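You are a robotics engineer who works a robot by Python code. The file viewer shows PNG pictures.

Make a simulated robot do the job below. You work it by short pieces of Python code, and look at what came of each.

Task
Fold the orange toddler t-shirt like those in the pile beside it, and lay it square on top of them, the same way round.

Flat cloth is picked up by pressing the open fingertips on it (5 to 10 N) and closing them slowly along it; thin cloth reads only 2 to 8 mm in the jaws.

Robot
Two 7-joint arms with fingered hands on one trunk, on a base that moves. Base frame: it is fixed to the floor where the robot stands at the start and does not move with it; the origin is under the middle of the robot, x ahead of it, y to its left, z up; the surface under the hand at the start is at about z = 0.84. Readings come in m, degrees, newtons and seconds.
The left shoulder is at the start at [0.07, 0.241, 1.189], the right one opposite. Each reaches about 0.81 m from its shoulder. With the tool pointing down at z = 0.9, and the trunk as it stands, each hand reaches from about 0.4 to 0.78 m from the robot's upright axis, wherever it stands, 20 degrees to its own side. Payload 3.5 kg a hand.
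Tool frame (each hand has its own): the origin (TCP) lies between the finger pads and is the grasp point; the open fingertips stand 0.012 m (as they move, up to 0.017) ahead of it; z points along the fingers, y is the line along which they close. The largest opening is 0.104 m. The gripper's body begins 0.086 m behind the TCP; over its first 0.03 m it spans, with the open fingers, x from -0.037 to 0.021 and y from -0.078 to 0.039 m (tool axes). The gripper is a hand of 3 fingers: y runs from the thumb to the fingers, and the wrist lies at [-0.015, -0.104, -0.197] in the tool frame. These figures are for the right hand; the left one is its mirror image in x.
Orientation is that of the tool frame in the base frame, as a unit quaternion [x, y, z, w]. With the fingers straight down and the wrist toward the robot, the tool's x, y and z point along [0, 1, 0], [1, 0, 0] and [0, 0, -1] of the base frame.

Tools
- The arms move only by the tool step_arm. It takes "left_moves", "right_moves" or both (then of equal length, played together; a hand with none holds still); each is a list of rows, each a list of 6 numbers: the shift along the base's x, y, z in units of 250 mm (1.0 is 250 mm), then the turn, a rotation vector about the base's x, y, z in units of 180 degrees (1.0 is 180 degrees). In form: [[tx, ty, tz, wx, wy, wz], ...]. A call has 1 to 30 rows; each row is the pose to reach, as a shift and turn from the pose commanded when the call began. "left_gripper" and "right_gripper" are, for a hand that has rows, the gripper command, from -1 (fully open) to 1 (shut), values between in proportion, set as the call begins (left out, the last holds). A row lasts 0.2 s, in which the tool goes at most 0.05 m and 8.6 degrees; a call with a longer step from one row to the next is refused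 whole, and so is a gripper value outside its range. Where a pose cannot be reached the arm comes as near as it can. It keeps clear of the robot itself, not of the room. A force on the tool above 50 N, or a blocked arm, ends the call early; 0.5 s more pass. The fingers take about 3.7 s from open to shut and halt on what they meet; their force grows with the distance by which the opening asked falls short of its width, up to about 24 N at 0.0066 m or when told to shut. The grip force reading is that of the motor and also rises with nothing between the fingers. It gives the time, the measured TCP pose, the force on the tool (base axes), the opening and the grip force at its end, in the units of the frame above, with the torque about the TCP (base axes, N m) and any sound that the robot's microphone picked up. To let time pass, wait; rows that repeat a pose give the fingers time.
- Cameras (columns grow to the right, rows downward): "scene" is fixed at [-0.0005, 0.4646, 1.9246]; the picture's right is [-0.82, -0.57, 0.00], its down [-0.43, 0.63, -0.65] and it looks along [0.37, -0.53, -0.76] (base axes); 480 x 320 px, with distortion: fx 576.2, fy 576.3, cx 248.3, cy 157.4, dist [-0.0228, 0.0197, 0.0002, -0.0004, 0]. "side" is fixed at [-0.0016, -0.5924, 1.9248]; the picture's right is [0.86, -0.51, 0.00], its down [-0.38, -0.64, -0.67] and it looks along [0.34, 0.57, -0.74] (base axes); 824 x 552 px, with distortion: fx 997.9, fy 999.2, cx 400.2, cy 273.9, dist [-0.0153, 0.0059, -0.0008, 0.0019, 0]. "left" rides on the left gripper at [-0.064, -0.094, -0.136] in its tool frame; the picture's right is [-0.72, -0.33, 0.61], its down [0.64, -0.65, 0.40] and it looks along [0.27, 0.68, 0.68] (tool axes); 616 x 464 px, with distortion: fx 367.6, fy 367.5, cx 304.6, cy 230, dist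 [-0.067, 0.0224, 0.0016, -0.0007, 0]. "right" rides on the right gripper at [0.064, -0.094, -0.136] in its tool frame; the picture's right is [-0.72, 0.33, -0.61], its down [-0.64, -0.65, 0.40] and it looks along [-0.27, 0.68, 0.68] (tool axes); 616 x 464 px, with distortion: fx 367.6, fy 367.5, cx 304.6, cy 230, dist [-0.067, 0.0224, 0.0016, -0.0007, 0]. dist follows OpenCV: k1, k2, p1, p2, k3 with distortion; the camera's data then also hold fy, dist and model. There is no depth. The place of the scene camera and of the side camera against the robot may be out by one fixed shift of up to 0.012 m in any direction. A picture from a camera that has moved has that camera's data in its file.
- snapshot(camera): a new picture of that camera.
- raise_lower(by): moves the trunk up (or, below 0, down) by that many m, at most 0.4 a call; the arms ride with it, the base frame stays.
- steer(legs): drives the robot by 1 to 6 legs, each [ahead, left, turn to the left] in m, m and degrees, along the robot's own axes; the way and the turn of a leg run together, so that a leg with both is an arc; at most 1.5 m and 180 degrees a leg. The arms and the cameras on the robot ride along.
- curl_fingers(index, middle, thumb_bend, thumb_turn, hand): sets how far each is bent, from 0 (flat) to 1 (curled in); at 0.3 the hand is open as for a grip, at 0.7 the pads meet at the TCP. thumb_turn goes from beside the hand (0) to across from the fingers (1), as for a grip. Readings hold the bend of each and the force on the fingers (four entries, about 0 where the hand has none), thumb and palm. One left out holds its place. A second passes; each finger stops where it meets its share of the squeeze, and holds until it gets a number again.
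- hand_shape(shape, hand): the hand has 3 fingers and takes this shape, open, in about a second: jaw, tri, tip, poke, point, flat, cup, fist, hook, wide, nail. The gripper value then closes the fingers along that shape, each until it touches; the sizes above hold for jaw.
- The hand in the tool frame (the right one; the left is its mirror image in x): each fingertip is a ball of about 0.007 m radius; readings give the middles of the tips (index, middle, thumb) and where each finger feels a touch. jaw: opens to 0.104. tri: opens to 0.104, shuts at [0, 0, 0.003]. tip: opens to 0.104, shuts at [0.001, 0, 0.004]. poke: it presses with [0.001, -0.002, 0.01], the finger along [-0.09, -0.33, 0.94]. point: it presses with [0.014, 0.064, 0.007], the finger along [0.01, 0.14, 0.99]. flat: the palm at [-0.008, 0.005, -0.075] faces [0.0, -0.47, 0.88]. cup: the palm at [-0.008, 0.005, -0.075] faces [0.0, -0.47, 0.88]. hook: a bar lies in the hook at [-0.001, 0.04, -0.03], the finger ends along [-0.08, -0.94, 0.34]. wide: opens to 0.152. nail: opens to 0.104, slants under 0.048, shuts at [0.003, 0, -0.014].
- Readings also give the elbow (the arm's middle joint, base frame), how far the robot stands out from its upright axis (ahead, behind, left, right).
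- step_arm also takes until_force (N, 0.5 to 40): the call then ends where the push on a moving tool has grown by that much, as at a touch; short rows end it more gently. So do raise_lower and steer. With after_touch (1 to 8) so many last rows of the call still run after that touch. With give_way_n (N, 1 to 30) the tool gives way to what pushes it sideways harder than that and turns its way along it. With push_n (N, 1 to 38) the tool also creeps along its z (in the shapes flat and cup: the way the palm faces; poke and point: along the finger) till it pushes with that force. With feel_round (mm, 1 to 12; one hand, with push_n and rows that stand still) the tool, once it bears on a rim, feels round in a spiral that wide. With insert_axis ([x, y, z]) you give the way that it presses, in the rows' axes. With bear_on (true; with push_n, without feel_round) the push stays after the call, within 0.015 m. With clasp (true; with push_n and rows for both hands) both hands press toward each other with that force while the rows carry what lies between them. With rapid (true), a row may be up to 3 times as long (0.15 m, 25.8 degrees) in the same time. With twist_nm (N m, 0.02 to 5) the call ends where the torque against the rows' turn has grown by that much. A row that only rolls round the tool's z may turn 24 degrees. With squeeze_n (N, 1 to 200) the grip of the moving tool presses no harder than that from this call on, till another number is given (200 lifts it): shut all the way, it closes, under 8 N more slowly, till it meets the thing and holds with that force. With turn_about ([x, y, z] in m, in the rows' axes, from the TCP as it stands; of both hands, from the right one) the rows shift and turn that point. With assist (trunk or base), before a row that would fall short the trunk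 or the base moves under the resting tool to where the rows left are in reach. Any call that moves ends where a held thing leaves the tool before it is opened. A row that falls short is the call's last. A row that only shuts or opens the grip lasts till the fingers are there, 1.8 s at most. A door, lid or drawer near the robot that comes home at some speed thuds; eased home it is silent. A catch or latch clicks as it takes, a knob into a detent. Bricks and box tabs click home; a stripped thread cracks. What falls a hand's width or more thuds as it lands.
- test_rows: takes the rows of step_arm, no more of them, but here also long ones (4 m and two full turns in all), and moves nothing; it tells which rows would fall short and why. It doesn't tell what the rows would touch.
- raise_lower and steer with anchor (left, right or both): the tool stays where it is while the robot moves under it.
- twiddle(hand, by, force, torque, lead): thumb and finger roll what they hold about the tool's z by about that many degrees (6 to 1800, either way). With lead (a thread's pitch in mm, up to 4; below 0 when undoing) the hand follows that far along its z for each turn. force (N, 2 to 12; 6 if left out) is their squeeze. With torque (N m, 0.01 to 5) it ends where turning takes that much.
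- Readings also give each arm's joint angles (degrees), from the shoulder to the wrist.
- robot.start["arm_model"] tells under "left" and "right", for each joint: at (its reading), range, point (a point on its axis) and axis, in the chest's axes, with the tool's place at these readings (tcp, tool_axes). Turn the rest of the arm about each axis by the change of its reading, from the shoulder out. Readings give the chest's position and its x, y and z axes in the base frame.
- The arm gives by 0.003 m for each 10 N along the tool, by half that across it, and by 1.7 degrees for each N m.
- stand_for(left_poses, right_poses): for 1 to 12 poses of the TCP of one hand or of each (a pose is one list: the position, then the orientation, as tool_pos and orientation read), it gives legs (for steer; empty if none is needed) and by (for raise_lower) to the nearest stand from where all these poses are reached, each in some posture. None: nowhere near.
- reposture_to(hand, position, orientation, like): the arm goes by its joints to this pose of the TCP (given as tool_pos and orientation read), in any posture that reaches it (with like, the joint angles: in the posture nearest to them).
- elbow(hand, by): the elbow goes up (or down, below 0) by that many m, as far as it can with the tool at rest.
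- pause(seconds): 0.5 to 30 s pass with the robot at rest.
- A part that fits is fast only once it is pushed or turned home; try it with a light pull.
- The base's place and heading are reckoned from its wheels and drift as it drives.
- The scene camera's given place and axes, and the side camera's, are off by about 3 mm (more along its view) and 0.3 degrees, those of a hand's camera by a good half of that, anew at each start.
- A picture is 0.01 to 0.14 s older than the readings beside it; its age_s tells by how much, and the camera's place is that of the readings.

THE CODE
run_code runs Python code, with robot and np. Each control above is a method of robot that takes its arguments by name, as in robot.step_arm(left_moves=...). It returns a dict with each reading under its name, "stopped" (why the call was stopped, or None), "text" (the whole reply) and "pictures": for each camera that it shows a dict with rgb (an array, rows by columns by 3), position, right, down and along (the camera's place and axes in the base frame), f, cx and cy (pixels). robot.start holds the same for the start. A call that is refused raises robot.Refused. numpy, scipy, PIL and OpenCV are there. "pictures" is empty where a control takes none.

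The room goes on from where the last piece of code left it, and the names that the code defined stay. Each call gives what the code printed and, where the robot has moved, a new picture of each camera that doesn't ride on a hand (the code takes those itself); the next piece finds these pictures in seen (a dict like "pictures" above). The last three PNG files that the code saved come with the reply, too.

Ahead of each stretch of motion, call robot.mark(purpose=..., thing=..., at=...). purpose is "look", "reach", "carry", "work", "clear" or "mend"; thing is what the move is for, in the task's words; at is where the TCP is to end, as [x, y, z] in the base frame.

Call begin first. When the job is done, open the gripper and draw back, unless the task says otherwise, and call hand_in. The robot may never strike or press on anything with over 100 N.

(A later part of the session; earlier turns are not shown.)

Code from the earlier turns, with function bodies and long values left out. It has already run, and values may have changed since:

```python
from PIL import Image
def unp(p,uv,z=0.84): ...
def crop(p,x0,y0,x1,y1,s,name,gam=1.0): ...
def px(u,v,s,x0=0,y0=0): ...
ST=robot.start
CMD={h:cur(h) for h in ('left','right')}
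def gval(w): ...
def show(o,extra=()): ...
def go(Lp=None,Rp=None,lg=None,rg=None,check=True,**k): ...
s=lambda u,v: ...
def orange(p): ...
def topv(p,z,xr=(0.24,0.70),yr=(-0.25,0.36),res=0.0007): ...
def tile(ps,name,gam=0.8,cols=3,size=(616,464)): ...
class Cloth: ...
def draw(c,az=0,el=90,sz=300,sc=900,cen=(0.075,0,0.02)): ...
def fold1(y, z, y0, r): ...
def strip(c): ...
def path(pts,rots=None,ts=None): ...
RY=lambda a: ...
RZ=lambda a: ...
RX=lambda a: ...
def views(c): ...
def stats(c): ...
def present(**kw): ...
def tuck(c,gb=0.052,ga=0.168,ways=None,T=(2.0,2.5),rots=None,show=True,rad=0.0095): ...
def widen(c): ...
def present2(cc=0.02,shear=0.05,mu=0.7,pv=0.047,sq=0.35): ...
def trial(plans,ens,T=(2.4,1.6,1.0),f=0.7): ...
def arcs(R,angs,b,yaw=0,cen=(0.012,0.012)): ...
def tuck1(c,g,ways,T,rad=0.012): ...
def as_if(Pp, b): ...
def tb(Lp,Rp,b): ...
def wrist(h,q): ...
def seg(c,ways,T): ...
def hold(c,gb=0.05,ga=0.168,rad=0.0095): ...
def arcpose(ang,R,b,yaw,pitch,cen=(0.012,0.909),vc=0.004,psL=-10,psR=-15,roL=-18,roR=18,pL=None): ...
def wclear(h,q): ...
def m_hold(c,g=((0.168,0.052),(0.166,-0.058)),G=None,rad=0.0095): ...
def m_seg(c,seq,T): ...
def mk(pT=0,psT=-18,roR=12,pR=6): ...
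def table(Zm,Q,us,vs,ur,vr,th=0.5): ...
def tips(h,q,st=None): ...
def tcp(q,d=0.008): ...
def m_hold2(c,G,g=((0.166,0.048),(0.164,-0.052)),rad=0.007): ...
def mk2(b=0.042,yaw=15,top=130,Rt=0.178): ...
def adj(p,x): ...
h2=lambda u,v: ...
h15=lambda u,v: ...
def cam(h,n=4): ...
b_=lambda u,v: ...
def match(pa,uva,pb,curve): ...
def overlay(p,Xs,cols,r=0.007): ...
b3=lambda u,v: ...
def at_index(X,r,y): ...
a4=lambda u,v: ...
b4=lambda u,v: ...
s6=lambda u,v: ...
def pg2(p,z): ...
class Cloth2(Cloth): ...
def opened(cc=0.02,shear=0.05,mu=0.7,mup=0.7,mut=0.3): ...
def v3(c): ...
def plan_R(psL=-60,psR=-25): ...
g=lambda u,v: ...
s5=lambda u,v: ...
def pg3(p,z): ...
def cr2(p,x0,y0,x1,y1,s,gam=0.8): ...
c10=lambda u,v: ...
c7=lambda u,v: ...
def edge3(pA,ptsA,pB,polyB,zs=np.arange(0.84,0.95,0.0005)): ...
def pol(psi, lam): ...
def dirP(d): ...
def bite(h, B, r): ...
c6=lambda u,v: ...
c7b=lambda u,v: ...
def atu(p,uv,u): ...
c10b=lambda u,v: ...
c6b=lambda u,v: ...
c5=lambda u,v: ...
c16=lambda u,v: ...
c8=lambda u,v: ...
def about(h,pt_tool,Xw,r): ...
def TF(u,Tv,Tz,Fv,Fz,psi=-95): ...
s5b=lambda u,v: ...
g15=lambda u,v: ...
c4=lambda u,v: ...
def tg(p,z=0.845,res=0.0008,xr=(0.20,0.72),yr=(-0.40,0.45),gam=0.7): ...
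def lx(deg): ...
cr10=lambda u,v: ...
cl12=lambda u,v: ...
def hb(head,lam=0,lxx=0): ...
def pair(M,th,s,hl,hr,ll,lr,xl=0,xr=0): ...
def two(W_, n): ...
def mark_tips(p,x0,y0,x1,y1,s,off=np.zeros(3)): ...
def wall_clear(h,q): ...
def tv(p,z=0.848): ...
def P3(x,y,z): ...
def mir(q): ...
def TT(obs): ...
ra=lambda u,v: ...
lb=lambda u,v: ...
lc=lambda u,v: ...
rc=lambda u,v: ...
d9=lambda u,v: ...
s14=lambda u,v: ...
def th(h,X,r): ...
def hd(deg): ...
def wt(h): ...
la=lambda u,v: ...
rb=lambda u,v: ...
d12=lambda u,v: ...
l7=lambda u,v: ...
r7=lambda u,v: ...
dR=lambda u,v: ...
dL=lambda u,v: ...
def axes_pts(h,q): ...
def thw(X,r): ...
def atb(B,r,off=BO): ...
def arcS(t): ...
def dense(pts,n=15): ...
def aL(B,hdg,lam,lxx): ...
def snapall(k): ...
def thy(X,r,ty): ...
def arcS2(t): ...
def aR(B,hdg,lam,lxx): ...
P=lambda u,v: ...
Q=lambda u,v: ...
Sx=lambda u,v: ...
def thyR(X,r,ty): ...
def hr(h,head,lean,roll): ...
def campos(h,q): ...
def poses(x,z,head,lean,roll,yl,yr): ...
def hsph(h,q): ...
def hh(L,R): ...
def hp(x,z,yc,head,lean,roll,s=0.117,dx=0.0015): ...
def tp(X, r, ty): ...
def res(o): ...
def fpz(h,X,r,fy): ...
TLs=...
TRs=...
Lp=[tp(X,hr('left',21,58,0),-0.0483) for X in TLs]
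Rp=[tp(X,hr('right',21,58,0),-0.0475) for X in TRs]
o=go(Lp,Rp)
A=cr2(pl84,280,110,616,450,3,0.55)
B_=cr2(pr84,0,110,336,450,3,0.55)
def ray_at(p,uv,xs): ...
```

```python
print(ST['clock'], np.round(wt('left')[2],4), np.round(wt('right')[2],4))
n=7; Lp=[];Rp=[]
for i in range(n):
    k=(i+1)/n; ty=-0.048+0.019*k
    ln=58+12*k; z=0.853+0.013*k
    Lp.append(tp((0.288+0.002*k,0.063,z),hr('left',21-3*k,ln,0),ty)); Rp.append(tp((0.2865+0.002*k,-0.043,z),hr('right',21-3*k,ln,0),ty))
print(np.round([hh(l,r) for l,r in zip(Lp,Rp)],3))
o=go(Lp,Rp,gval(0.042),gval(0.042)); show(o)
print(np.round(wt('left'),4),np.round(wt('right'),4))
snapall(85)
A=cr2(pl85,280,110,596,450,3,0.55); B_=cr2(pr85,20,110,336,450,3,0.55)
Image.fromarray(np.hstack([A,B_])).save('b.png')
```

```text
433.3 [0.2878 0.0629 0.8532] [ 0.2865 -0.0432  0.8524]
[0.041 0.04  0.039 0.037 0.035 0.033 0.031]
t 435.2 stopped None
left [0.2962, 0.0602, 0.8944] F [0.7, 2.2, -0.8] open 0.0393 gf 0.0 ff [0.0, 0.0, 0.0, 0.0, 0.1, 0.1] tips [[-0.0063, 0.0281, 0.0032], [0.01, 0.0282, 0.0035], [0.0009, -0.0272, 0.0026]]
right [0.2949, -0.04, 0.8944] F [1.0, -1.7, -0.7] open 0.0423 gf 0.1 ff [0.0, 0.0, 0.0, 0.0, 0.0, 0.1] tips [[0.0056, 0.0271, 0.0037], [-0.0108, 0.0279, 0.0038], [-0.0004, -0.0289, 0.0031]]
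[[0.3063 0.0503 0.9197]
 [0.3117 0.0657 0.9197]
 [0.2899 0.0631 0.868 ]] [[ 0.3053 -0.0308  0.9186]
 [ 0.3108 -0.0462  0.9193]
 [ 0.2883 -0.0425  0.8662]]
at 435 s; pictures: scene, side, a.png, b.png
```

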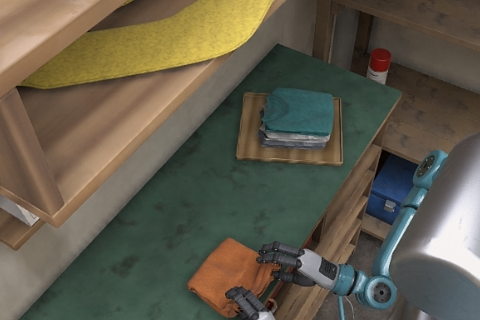

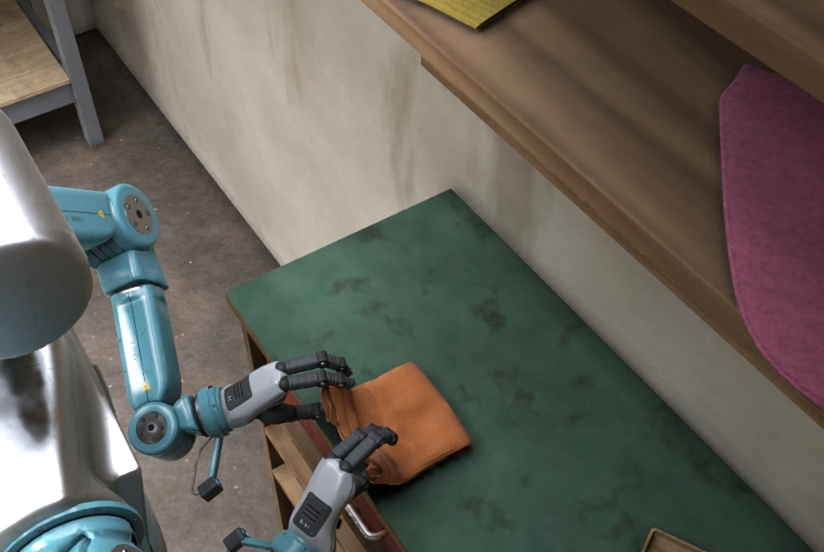

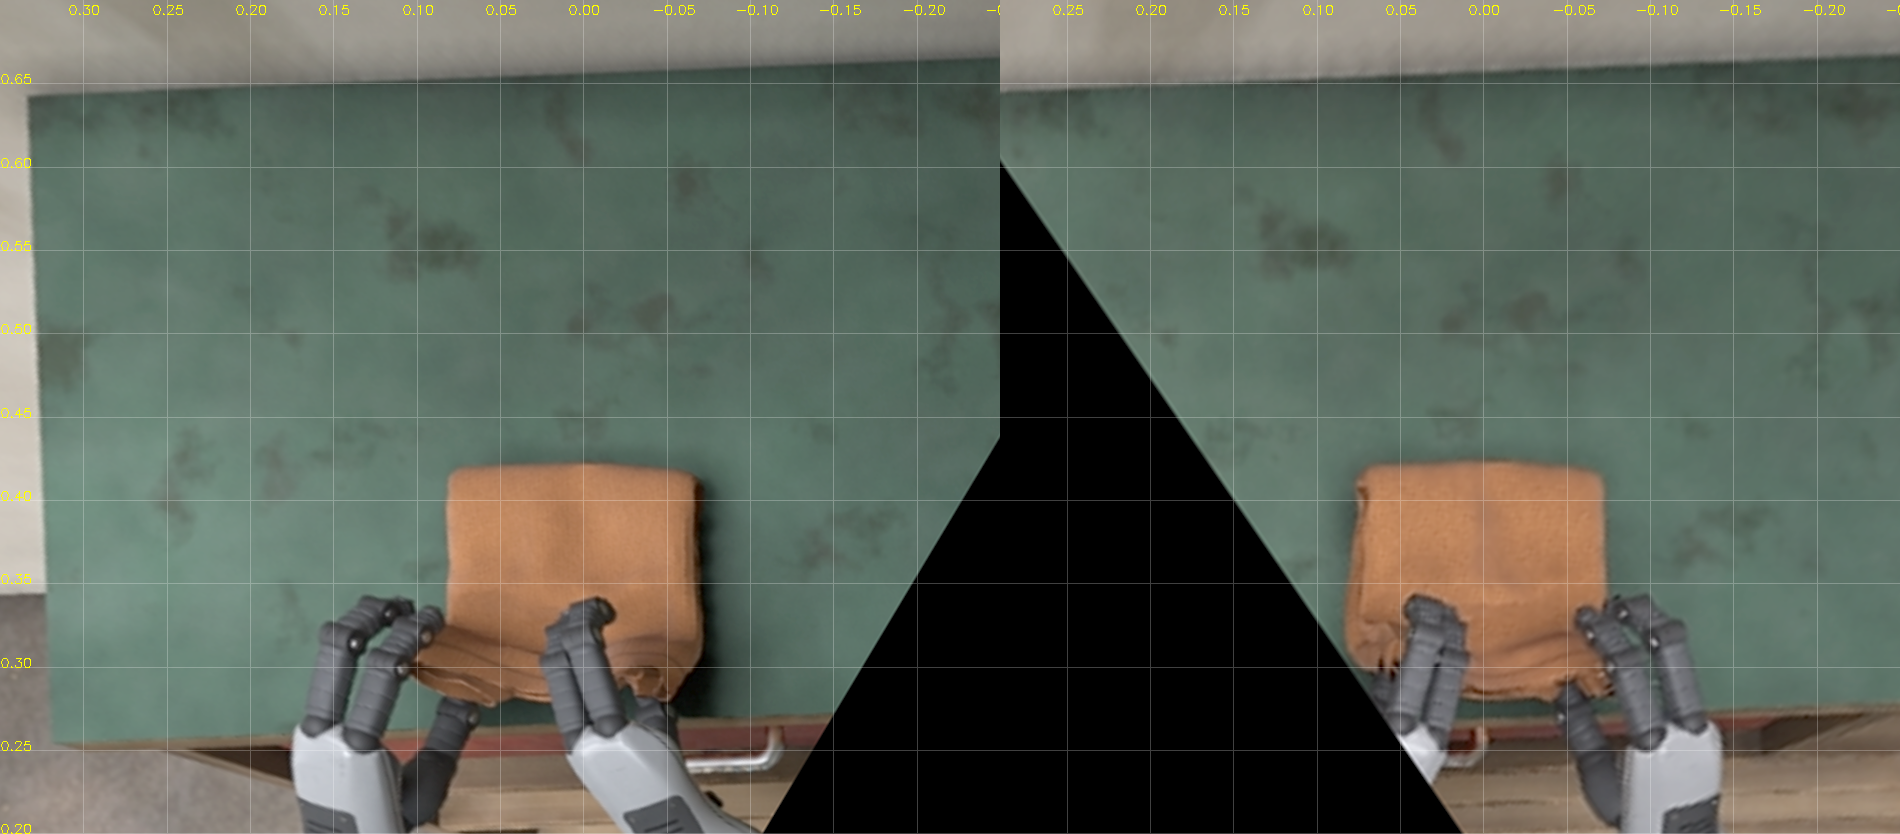

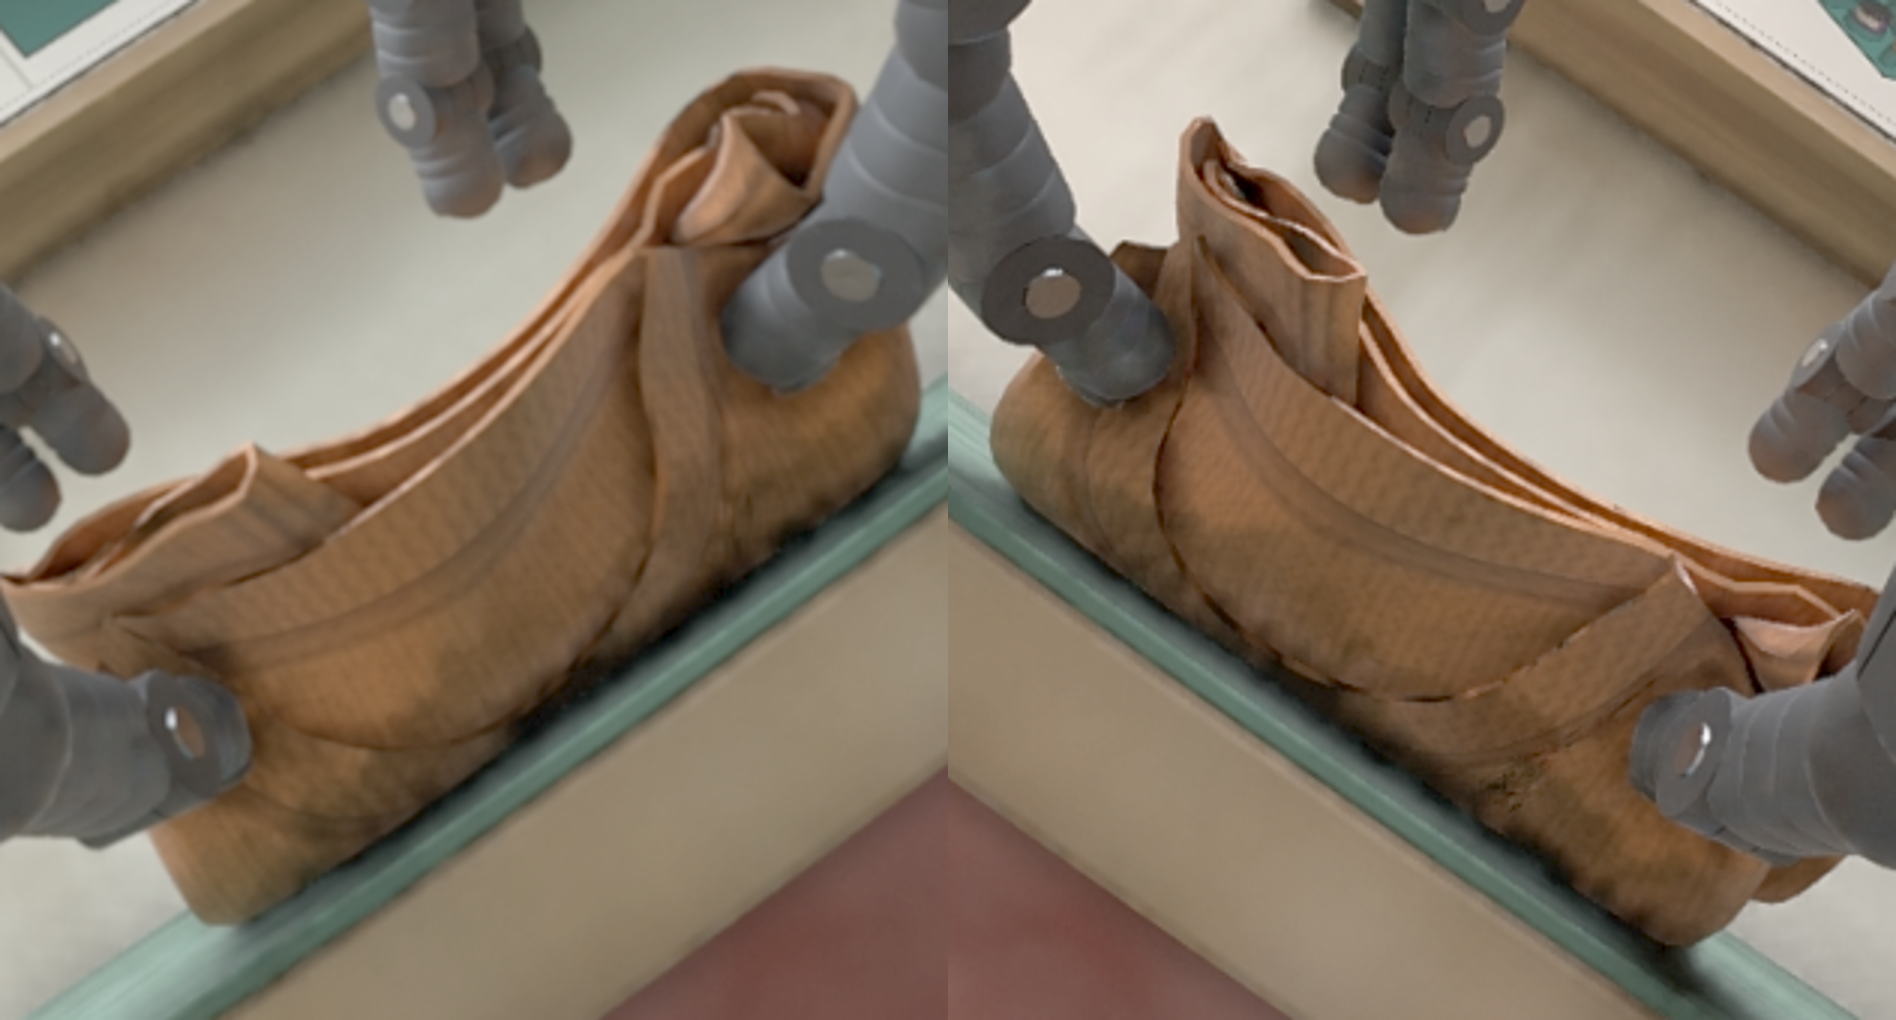

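```python
for nm,l,r in [('Rcollar tip',(648,250),(727,555)),('Rcollar base',(693,248),(749,595)),('Lcollar tip',(110,620),(252,238)),('Lflap corner',(250,448),(417,272)),('Rflap corner',(725,118),(907,612)),('Lhem fold',(5,580),(252,120)),('Lflap/collar',(355,515),(408,410)),('neck L',(300,735),(208,470)),('neck R',(655,540),(470,700)),('L bottom corner',(215,922),(48,450)),('R bottom corner',(918,420),(740,942))]:
    print(nm,TT([(pl85,px(*l,3,280,110)),(pr85,px(*r,3,20,110))]))
crop(D85,290,350,480,510,7,'a.png',0.6)
crop(S85,180,225,310,320,10,'b.png',0.6)
```

```text
Rcollar tip (array([ 0.2641, -0.0255,  0.8816]), array([0.0008, 0.0008]))
Rcollar base (array([ 0.2653, -0.0308,  0.8788]), array([0.0011, 0.0011]))
Lcollar tip (array([0.2863, 0.0625, 0.8858]), array([0.0002, 0.0002]))
Lflap corner (array([0.2684, 0.0323, 0.8909]), array([0.0005, 0.0005]))
Rflap corner (array([ 0.2695, -0.0504,  0.891 ]), array([0., 0.]))
Lhem fold (array([0.2784, 0.0718, 0.8983]), array([0.0008, 0.0008]))
Lflap/collar (array([0.2813, 0.0246, 0.8772]), array([0.0001, 0.0001]))
neck L (array([0.3009, 0.0487, 0.8567]), array([0.0011, 0.0011]))
neck R (array([ 0.2852, -0.0073,  0.8509]), array([0.0006, 0.0006]))
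L bottom corner (array([0.3141, 0.0764, 0.8433]), array([0.0009, 0.0009]))
R bottom corner (array([ 0.3085, -0.0604,  0.8433]), array([0., 0.]))
at 435 s; pictures: a.png, b.png
```

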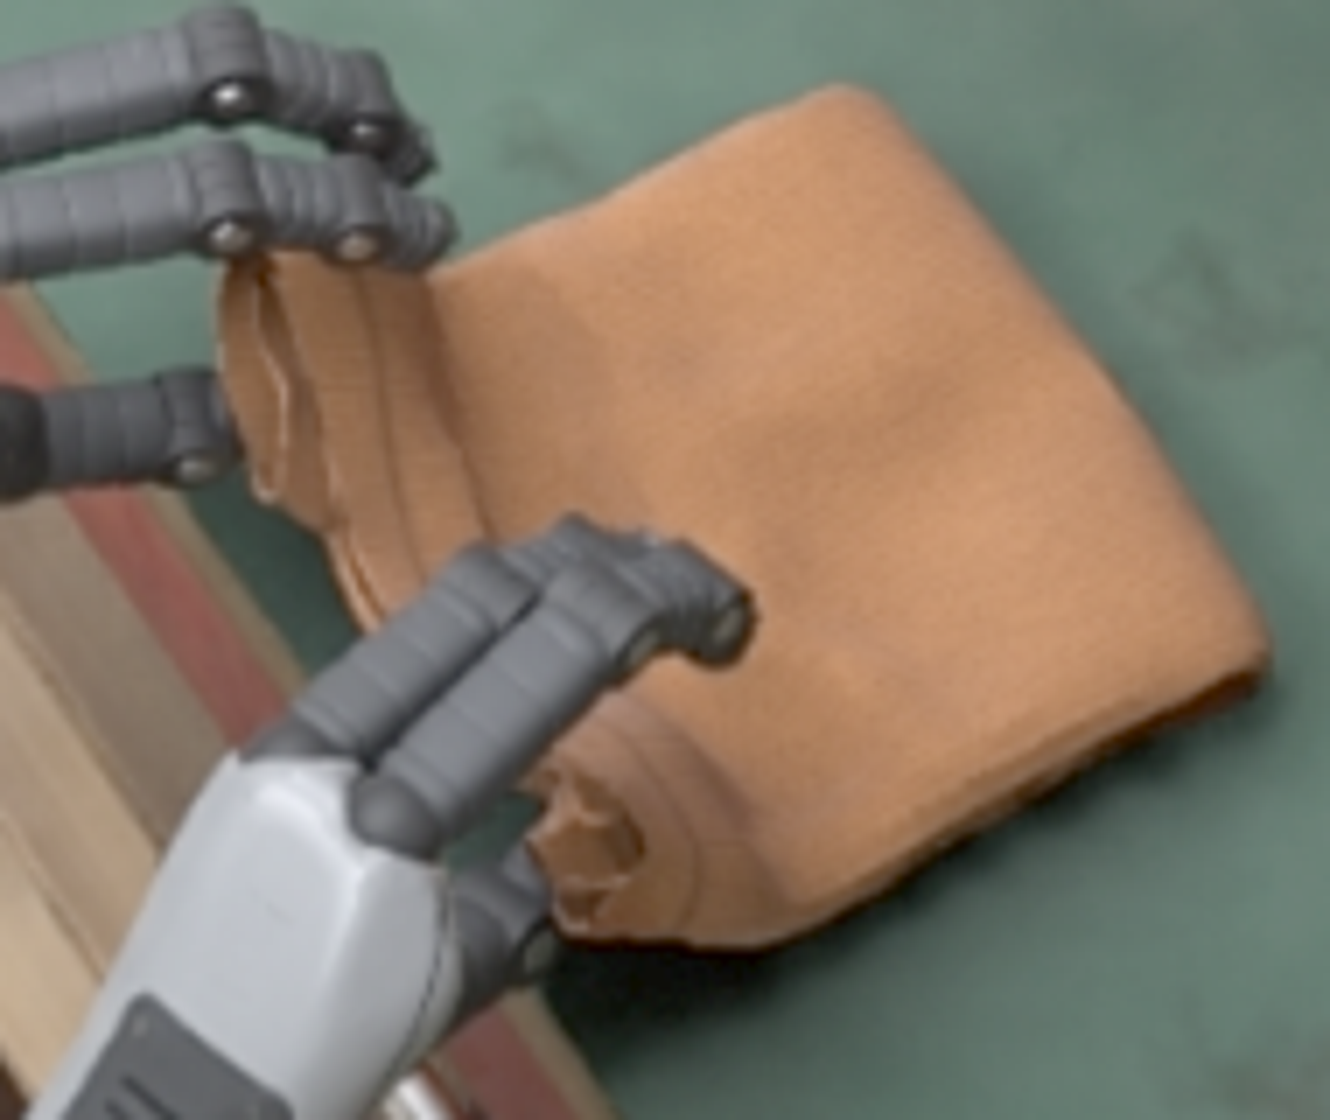

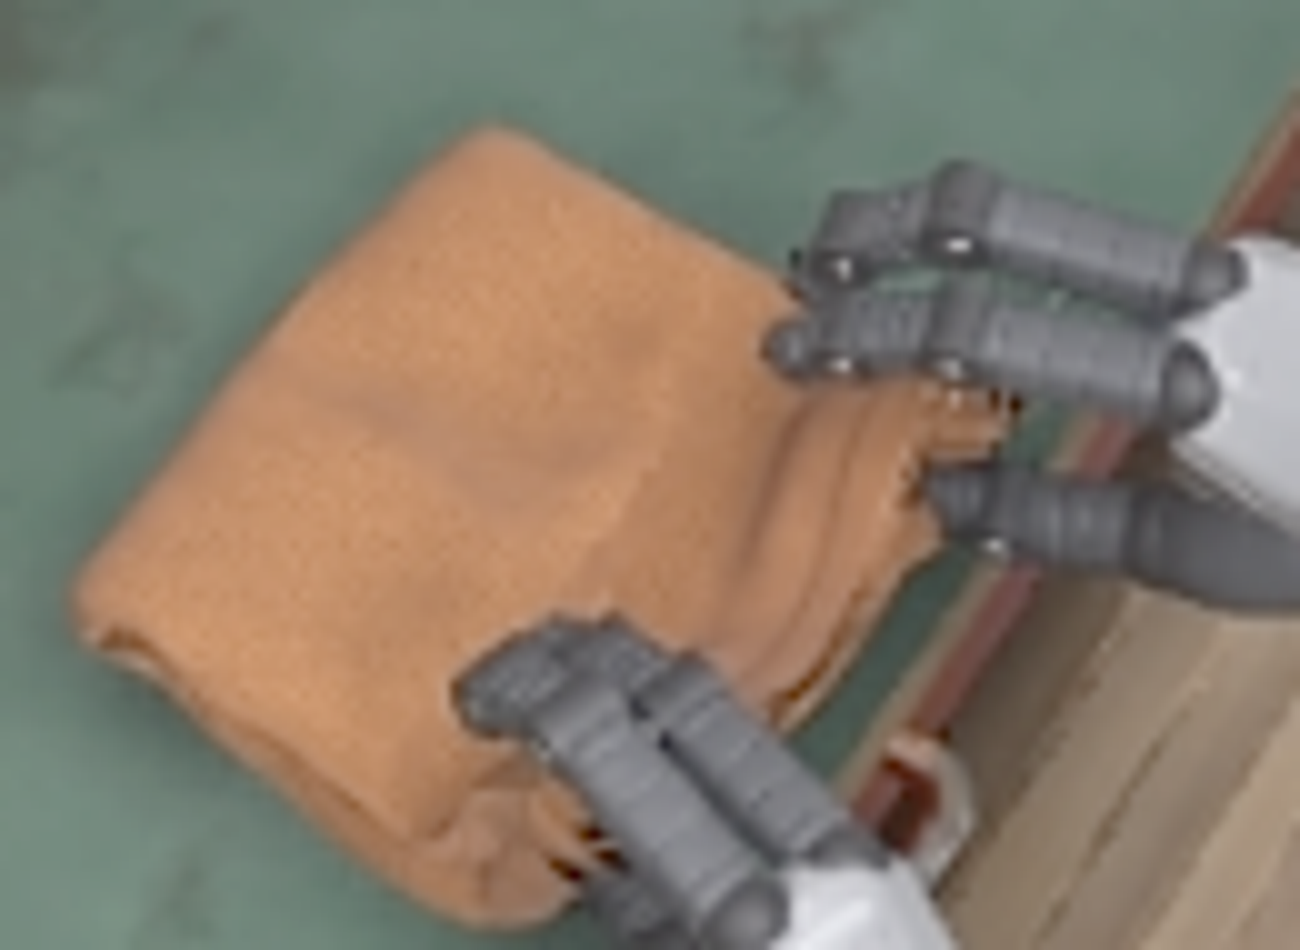

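```python
n=9; Rp=[]
for i in range(n):
    k=min(1,(i+1)/7); ty=-0.029+0.018*k
    ln=70-16*min(1,(i+1)/4)
    Rp.append(tp((0.2885+0.002*k,-0.0425,0.866),hr('right',18,ln,0),ty))
o=go(None,Rp,None,1); show(o)
print(np.round(wt('right'),4))
snapall(86)
A=cr2(pl86,280,110,596,450,3,0.55); B_=cr2(pr86,20,110,336,450,3,0.55)
Image.fromarray(np.hstack([A,B_])).save('b.png')
```

```text
t 437.5 stopped None
left [0.2962, 0.0602, 0.8942] F [0.5, 2.3, -0.9] open 0.0398 gf 0.2 ff [0.0, 0.0, 0.0, 0.0, 0.1, 0.0] tips [[-0.0063, 0.0281, 0.0032], [0.01, 0.0282, 0.0035], [0.0009, -0.0272, 0.0026]]
right [0.2942, -0.041, 0.8767] F [0.1, -1.4, -0.4] open 0.0 gf 8.4 ff [0.0, 0.0, 0.1, 0.0, 0.0, 0.1] tips [[0.0054, 0.0058, 0.0055], [-0.0123, 0.0046, 0.0054], [0.0004, -0.0124, 0.004]]
[[ 0.3    -0.0334  0.8782]
 [ 0.3047 -0.0505  0.8773]
 [ 0.2903 -0.0419  0.8643]]
at 438 s; pictures: scene, side, a.png, b.png
```

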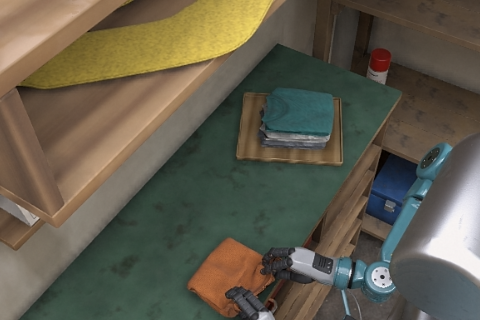

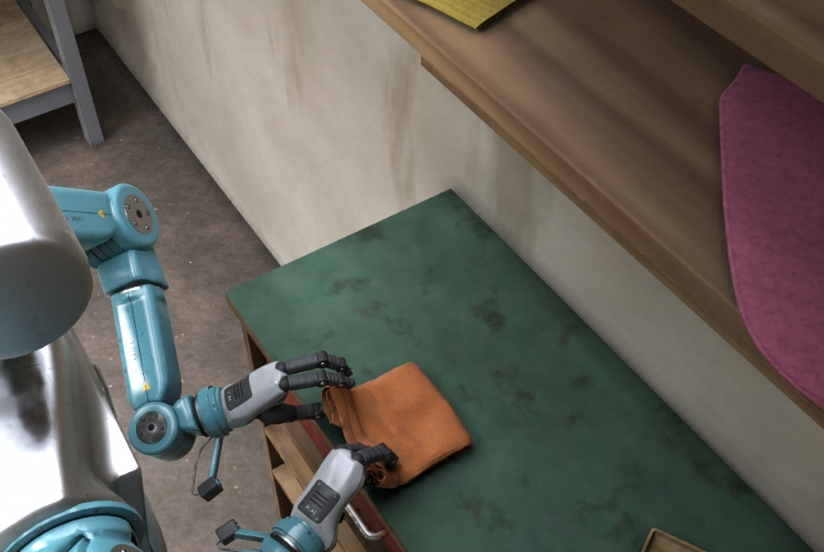

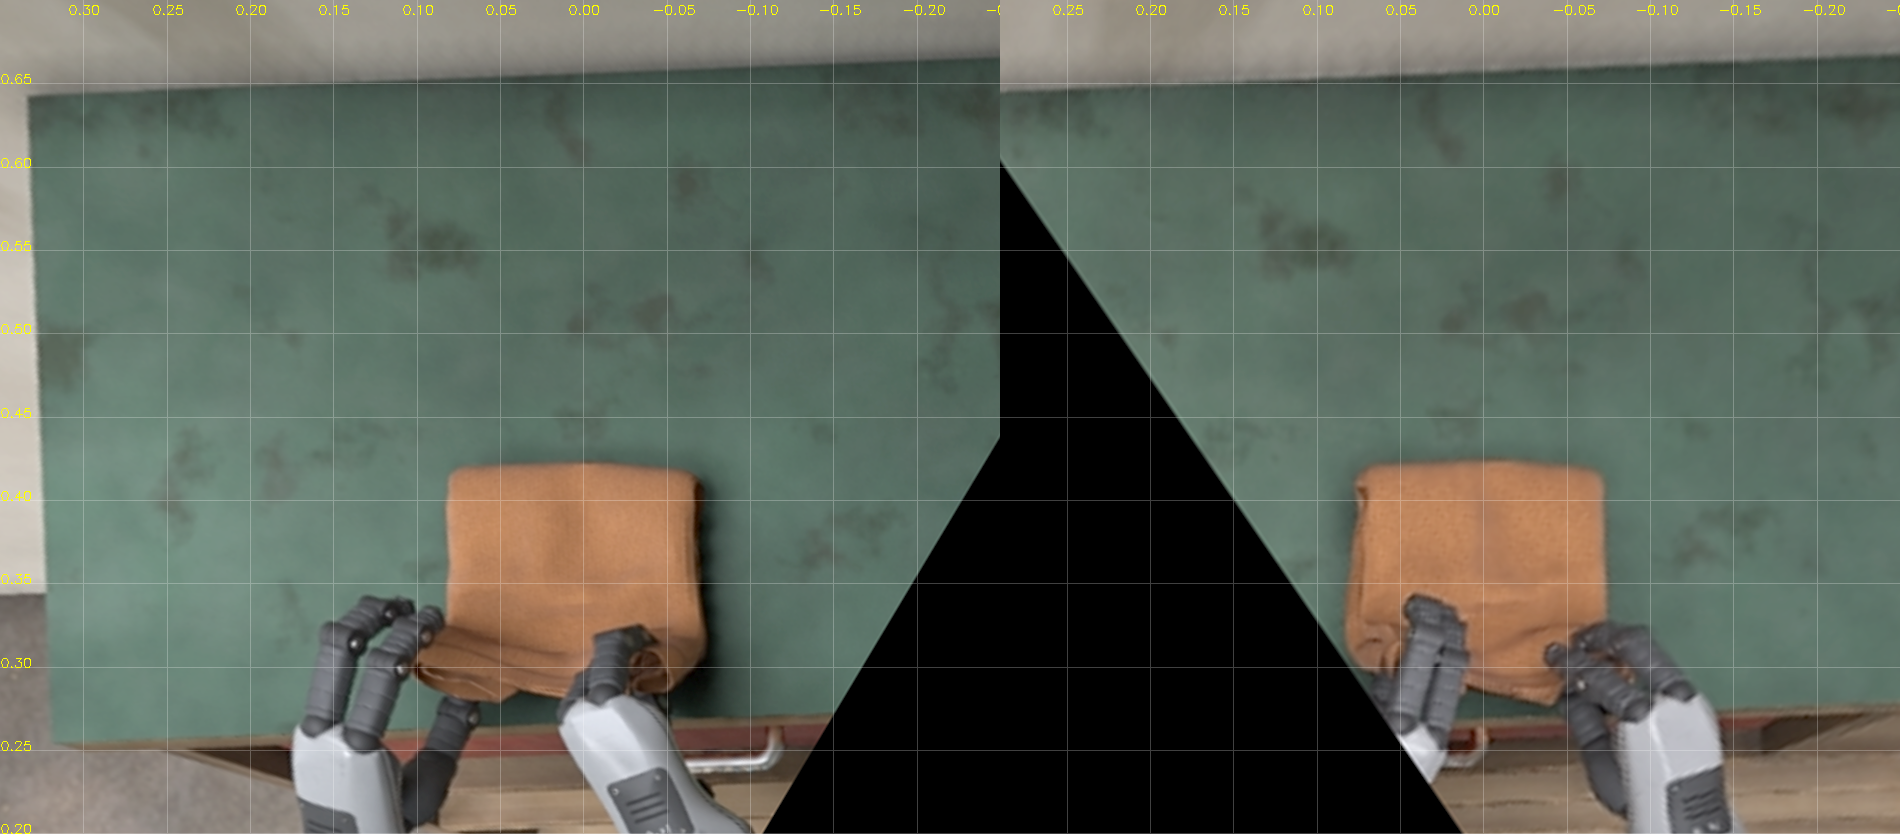

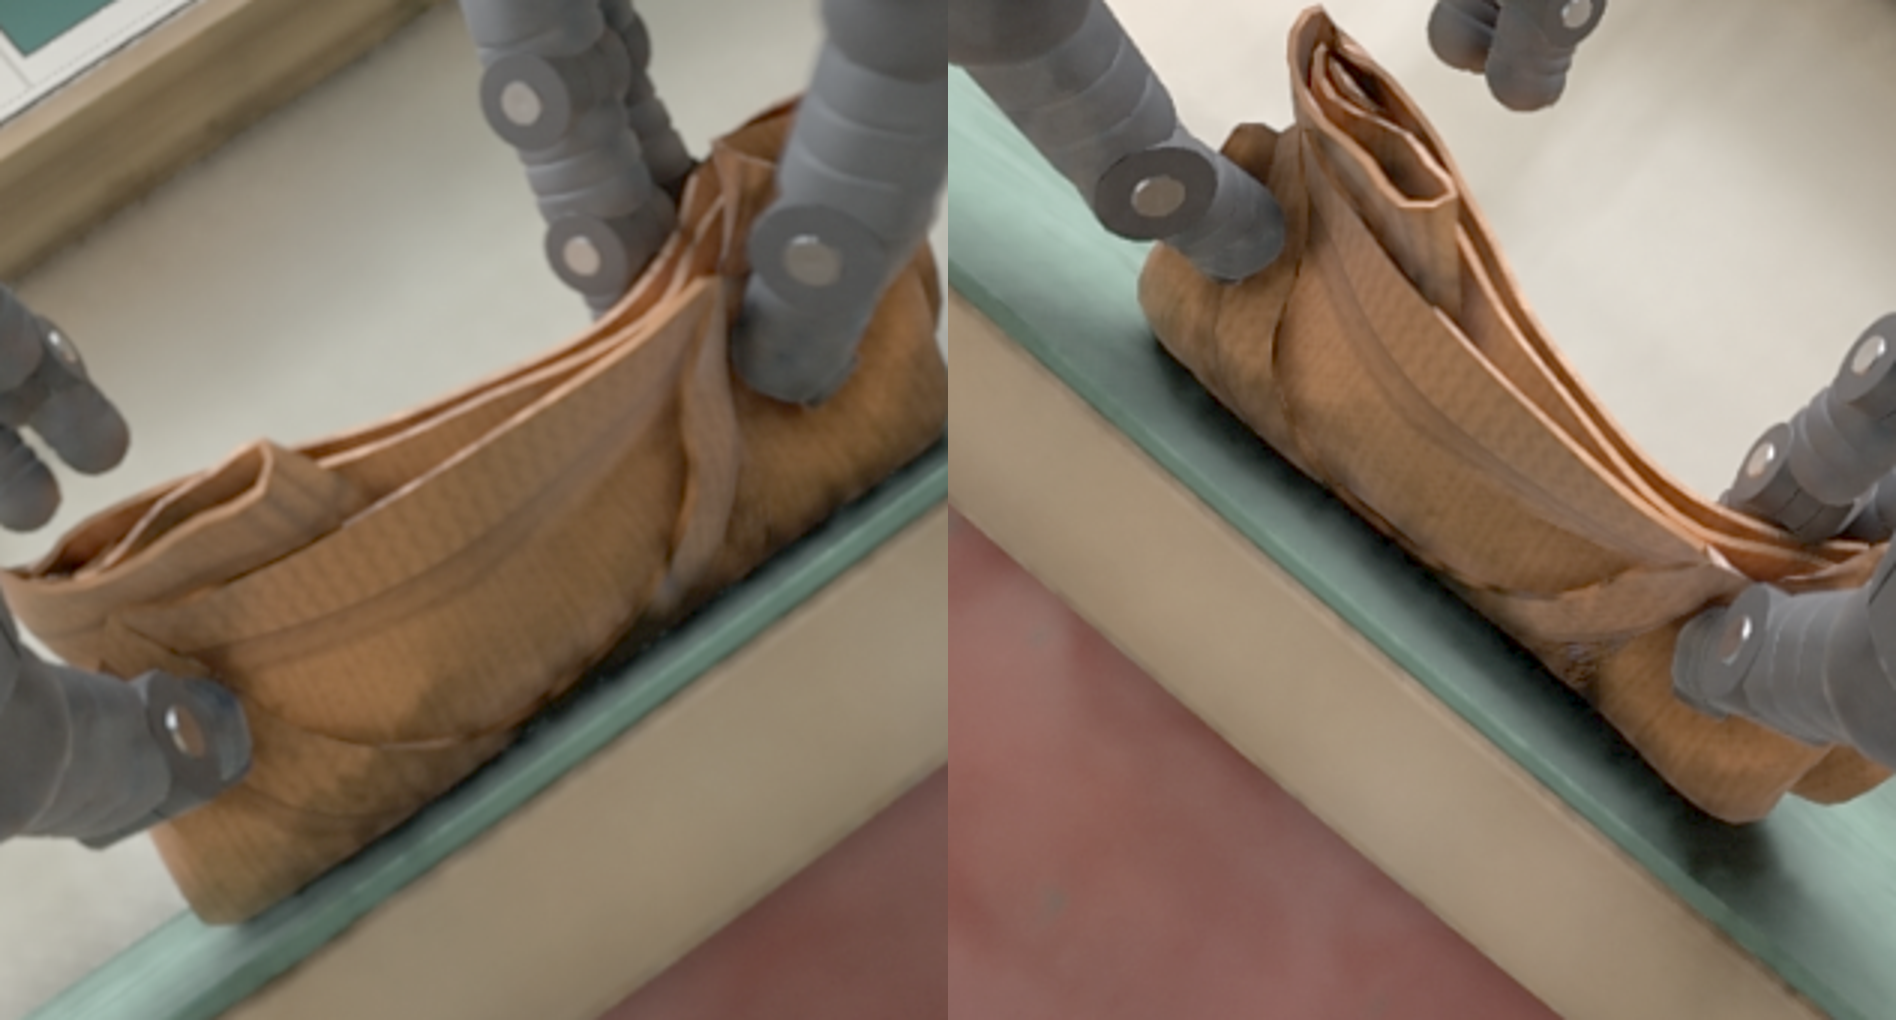

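```python
OFFB=np.array([0,-0.0035,0.0045])
def bp(X,r): return (np.asarray(X)-r.apply(OFFB),r)
b0=CMD['right'][0]+CMD['right'][1].apply(OFFB); print(b0)
kk=[0.12,0.35,0.62,0.85,1,1,1,1,1,1]
Rp=[bp(b0*(1-k)+P3(0.309,-0.042,0.897)*k,hr('right',18,54-26*k,0)) for k in kk]
TLs=[(0.290,0.063,0.868),(0.290,0.063,0.868),(0.289,0.063,0.867),(0.286,0.063,0.865),(0.282,0.062,0.861),(0.281,0.061,0.856),(0.284,0.061,0.853),(0.291,0.062,0.852),(0.298,0.063,0.852),(0.302,0.064,0.852)]
lns=[69,67,65,63,61,59,57,55,54,53]
Lp=[tp(X,hr('left',18,ln,0),-0.0272-0.008*min(1,(i+1)/3)) for i,(X,ln) in enumerate(zip(TLs,lns))]
print(np.round([hh(l,r) for l,r in zip(Lp,Rp)],3))
o=go(Lp,Rp,gval(0.056),None); show(o)
print(np.round(wt('left'),4),np.round(wt('right'),4))
snapall(87)
A=cr2(pl87,280,60,596,450,3,0.55); B_=cr2(pr87,20,60,336,450,3,0.55)
Image.fromarray(np.hstack([A,B_])).save('b.png')
```

```text
[ 0.2958 -0.0408  0.8712]
[0.042 0.048 0.059 0.058 0.057 0.056 0.055 0.055 0.055 0.056]
t 441.0 stopped None
left [0.32, 0.058, 0.882] F [-0.7, 0.9, 0.7] open 0.0555 gf 0.1 ff [0.0, 0.0, 0.1, 0.0, 0.0, 0.1] tips [[-0.0058, 0.0349, 0.0042], [0.0105, 0.0353, 0.0042], [-0.0001, -0.0356, 0.0033]]
right [0.3102, -0.0411, 0.9023] F [-0.2, 0.2, -1.0] open 0.0 gf 23.8 ff [0.0, 0.1, 0.1, 0.0, 0.1, 0.0] tips [[0.0071, 0.0043, 0.0035], [-0.0107, 0.0039, 0.0044], [-0.0006, -0.0105, 0.0038]]
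[[0.3414 0.045  0.9073]
 [0.3467 0.0604 0.9076]
 [0.3021 0.0637 0.8516]] [[ 0.3131 -0.0326  0.9013]
 [ 0.3188 -0.0495  0.9003]
 [ 0.3033 -0.044   0.894 ]]
at 441 s; pictures: scene, side, a.png, b.png
```

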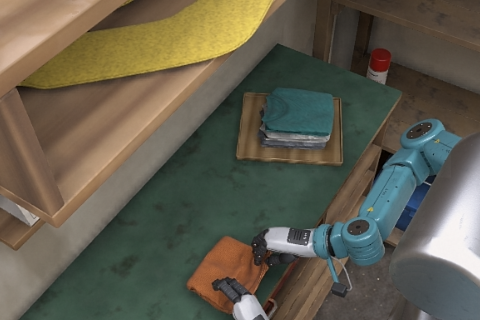

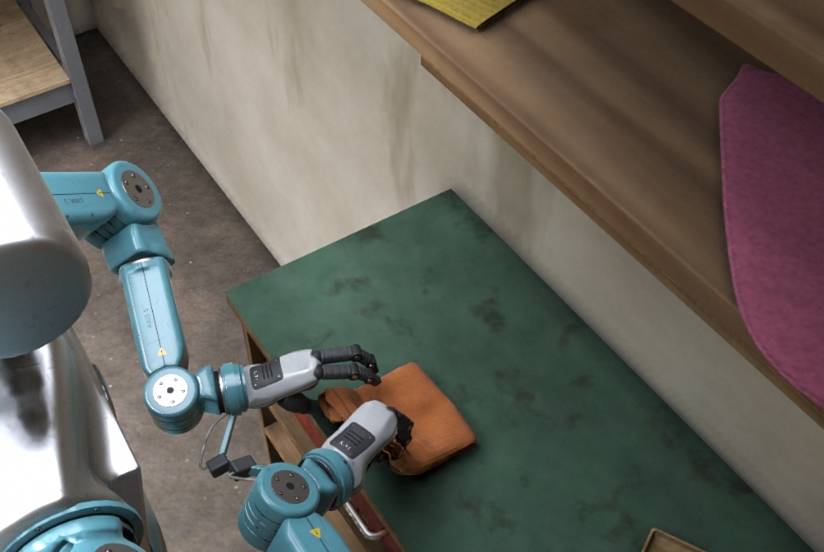

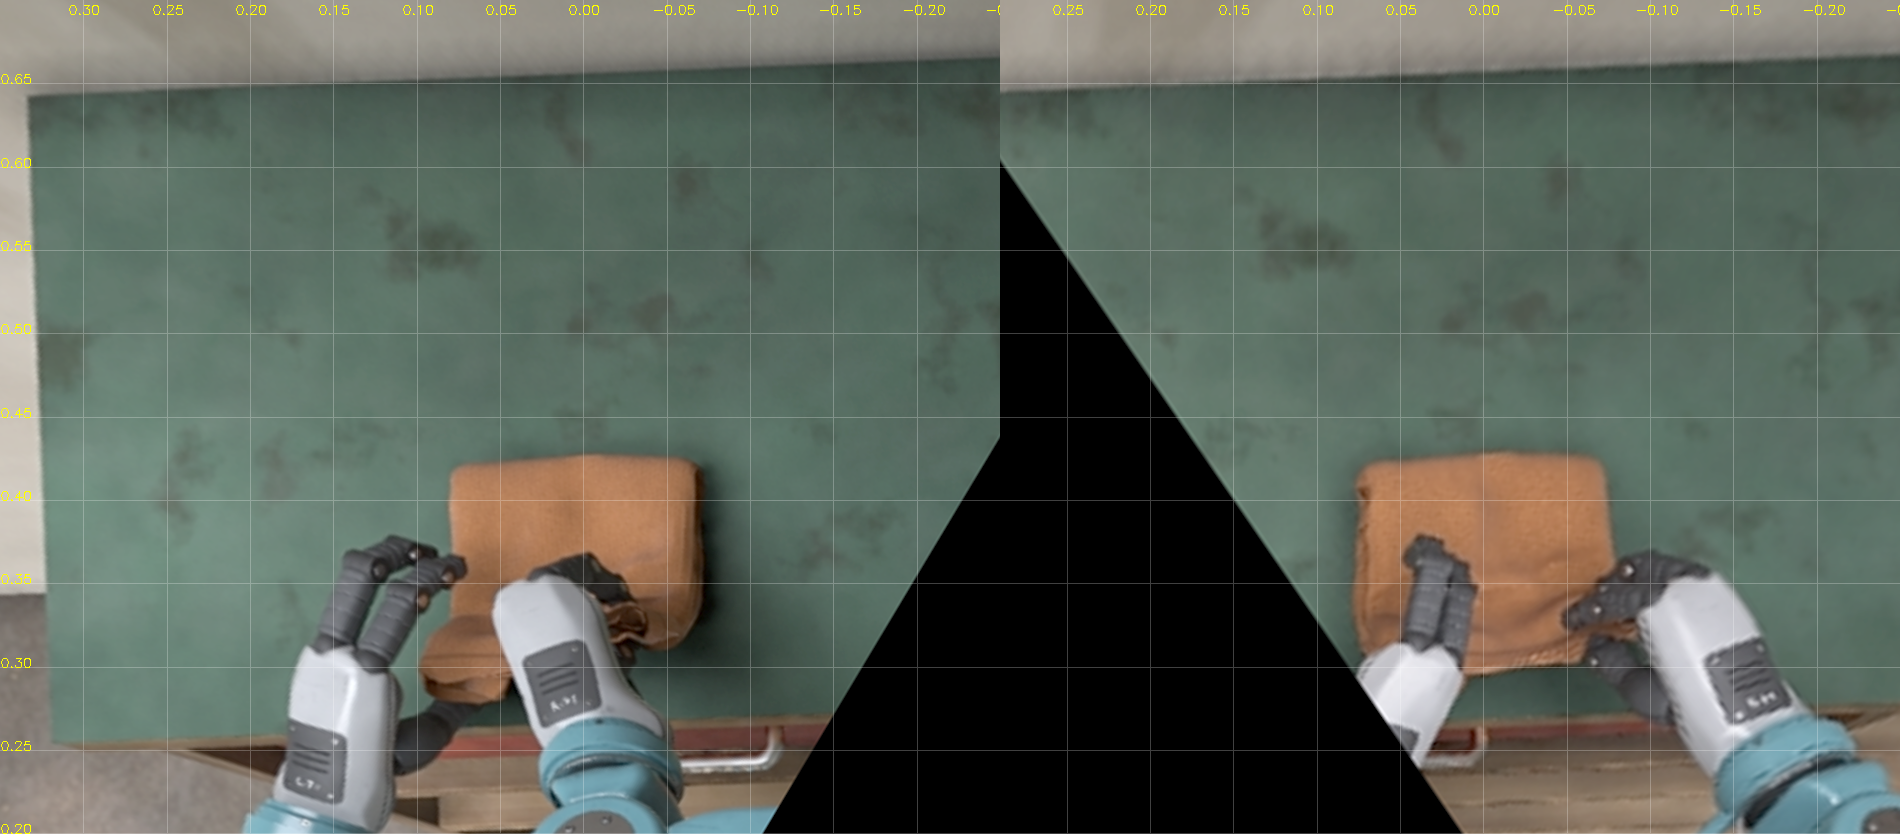

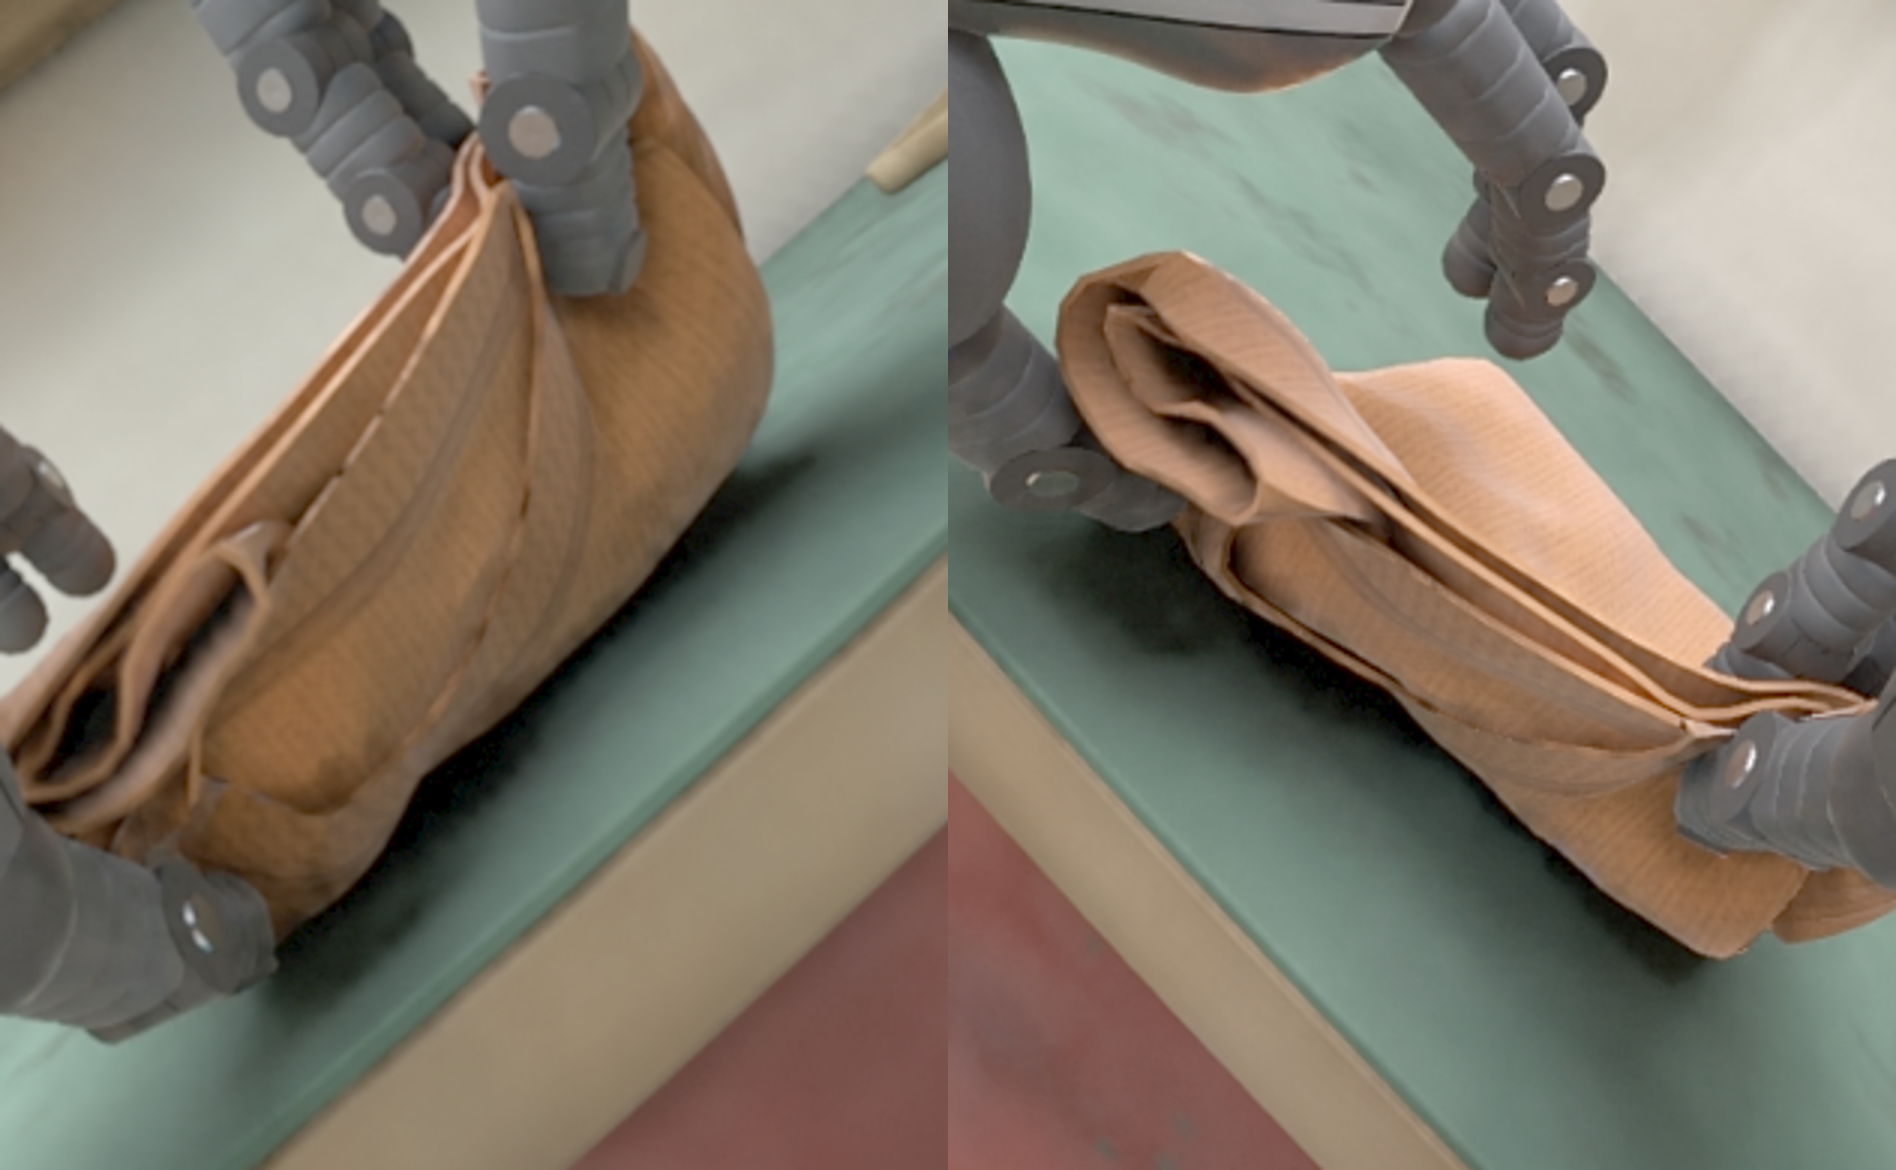

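```python
robot.mark(purpose='mend',thing="folded orange t-shirt's left corner: seat the thumb deeper",at=[0.31,0.062,0.895])
b0=CMD['right'][0]+CMD['right'][1].apply(OFFB)
kk=[0.06,0.22,0.45,0.68,0.87,1]
Rp=[bp(b0*(1-k)+P3(0.288,-0.042,0.886)*k,hr('right',18,28+18*k,0)) for k in kk]
TLs=[(0.300,0.064,0.855),(0.296,0.064,0.860),(0.291,0.064,0.864),(0.286,0.064,0.865),(0.281,0.064,0.864),(0.278,0.064,0.863)]
lns=[56,62,68,74,78,80]
Lp=[tp(X,hr('left',18,ln,0),-0.0356) for X,ln in zip(TLs,lns)]
print(np.round([hh(l,r) for l,r in zip(Lp,Rp)],3))
o=go(Lp,Rp); show(o)
print(np.round(wt('left'),4),np.round(wt('right'),4))
snapall(88)
A=cr2(pl88,280,60,596,450,3,0.55); B_=cr2(pr88,20,60,336,450,3,0.55)
Image.fromarray(np.hstack([A,B_])).save('b.png')
```

```text
[0.056 0.057 0.06  0.063 0.065 0.066]
t 442.9 stopped None
left [0.2802, 0.0626, 0.8984] F [0.8, 3.2, -1.4] open 0.056 gf 0.1 ff [0.1, 0.1, 0.0, 0.1, 0.0, 0.1] tips [[-0.0058, 0.0349, 0.0042], [0.0105, 0.0353, 0.0042], [-0.0001, -0.0356, 0.0033]]
right [0.2871, -0.042, 0.8915] F [0.3, -0.8, -1.3] open 0.0 gf 24.2 ff [0.1, 0.1, 0.1, 0.0, 0.1, 0.0] tips [[0.0071, 0.0043, 0.0035], [-0.0105, 0.0035, 0.0064], [-0.0006, -0.0105, 0.0038]]
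[[0.2879 0.054  0.9321]
 [0.293  0.0694 0.9325]
 [0.2776 0.0634 0.8628]] [[ 0.2901 -0.0335  0.8922]
 [ 0.2971 -0.0498  0.8896]
 [ 0.283  -0.044   0.8813]]
at 443 s; pictures: scene, side, a.png, b.png
```

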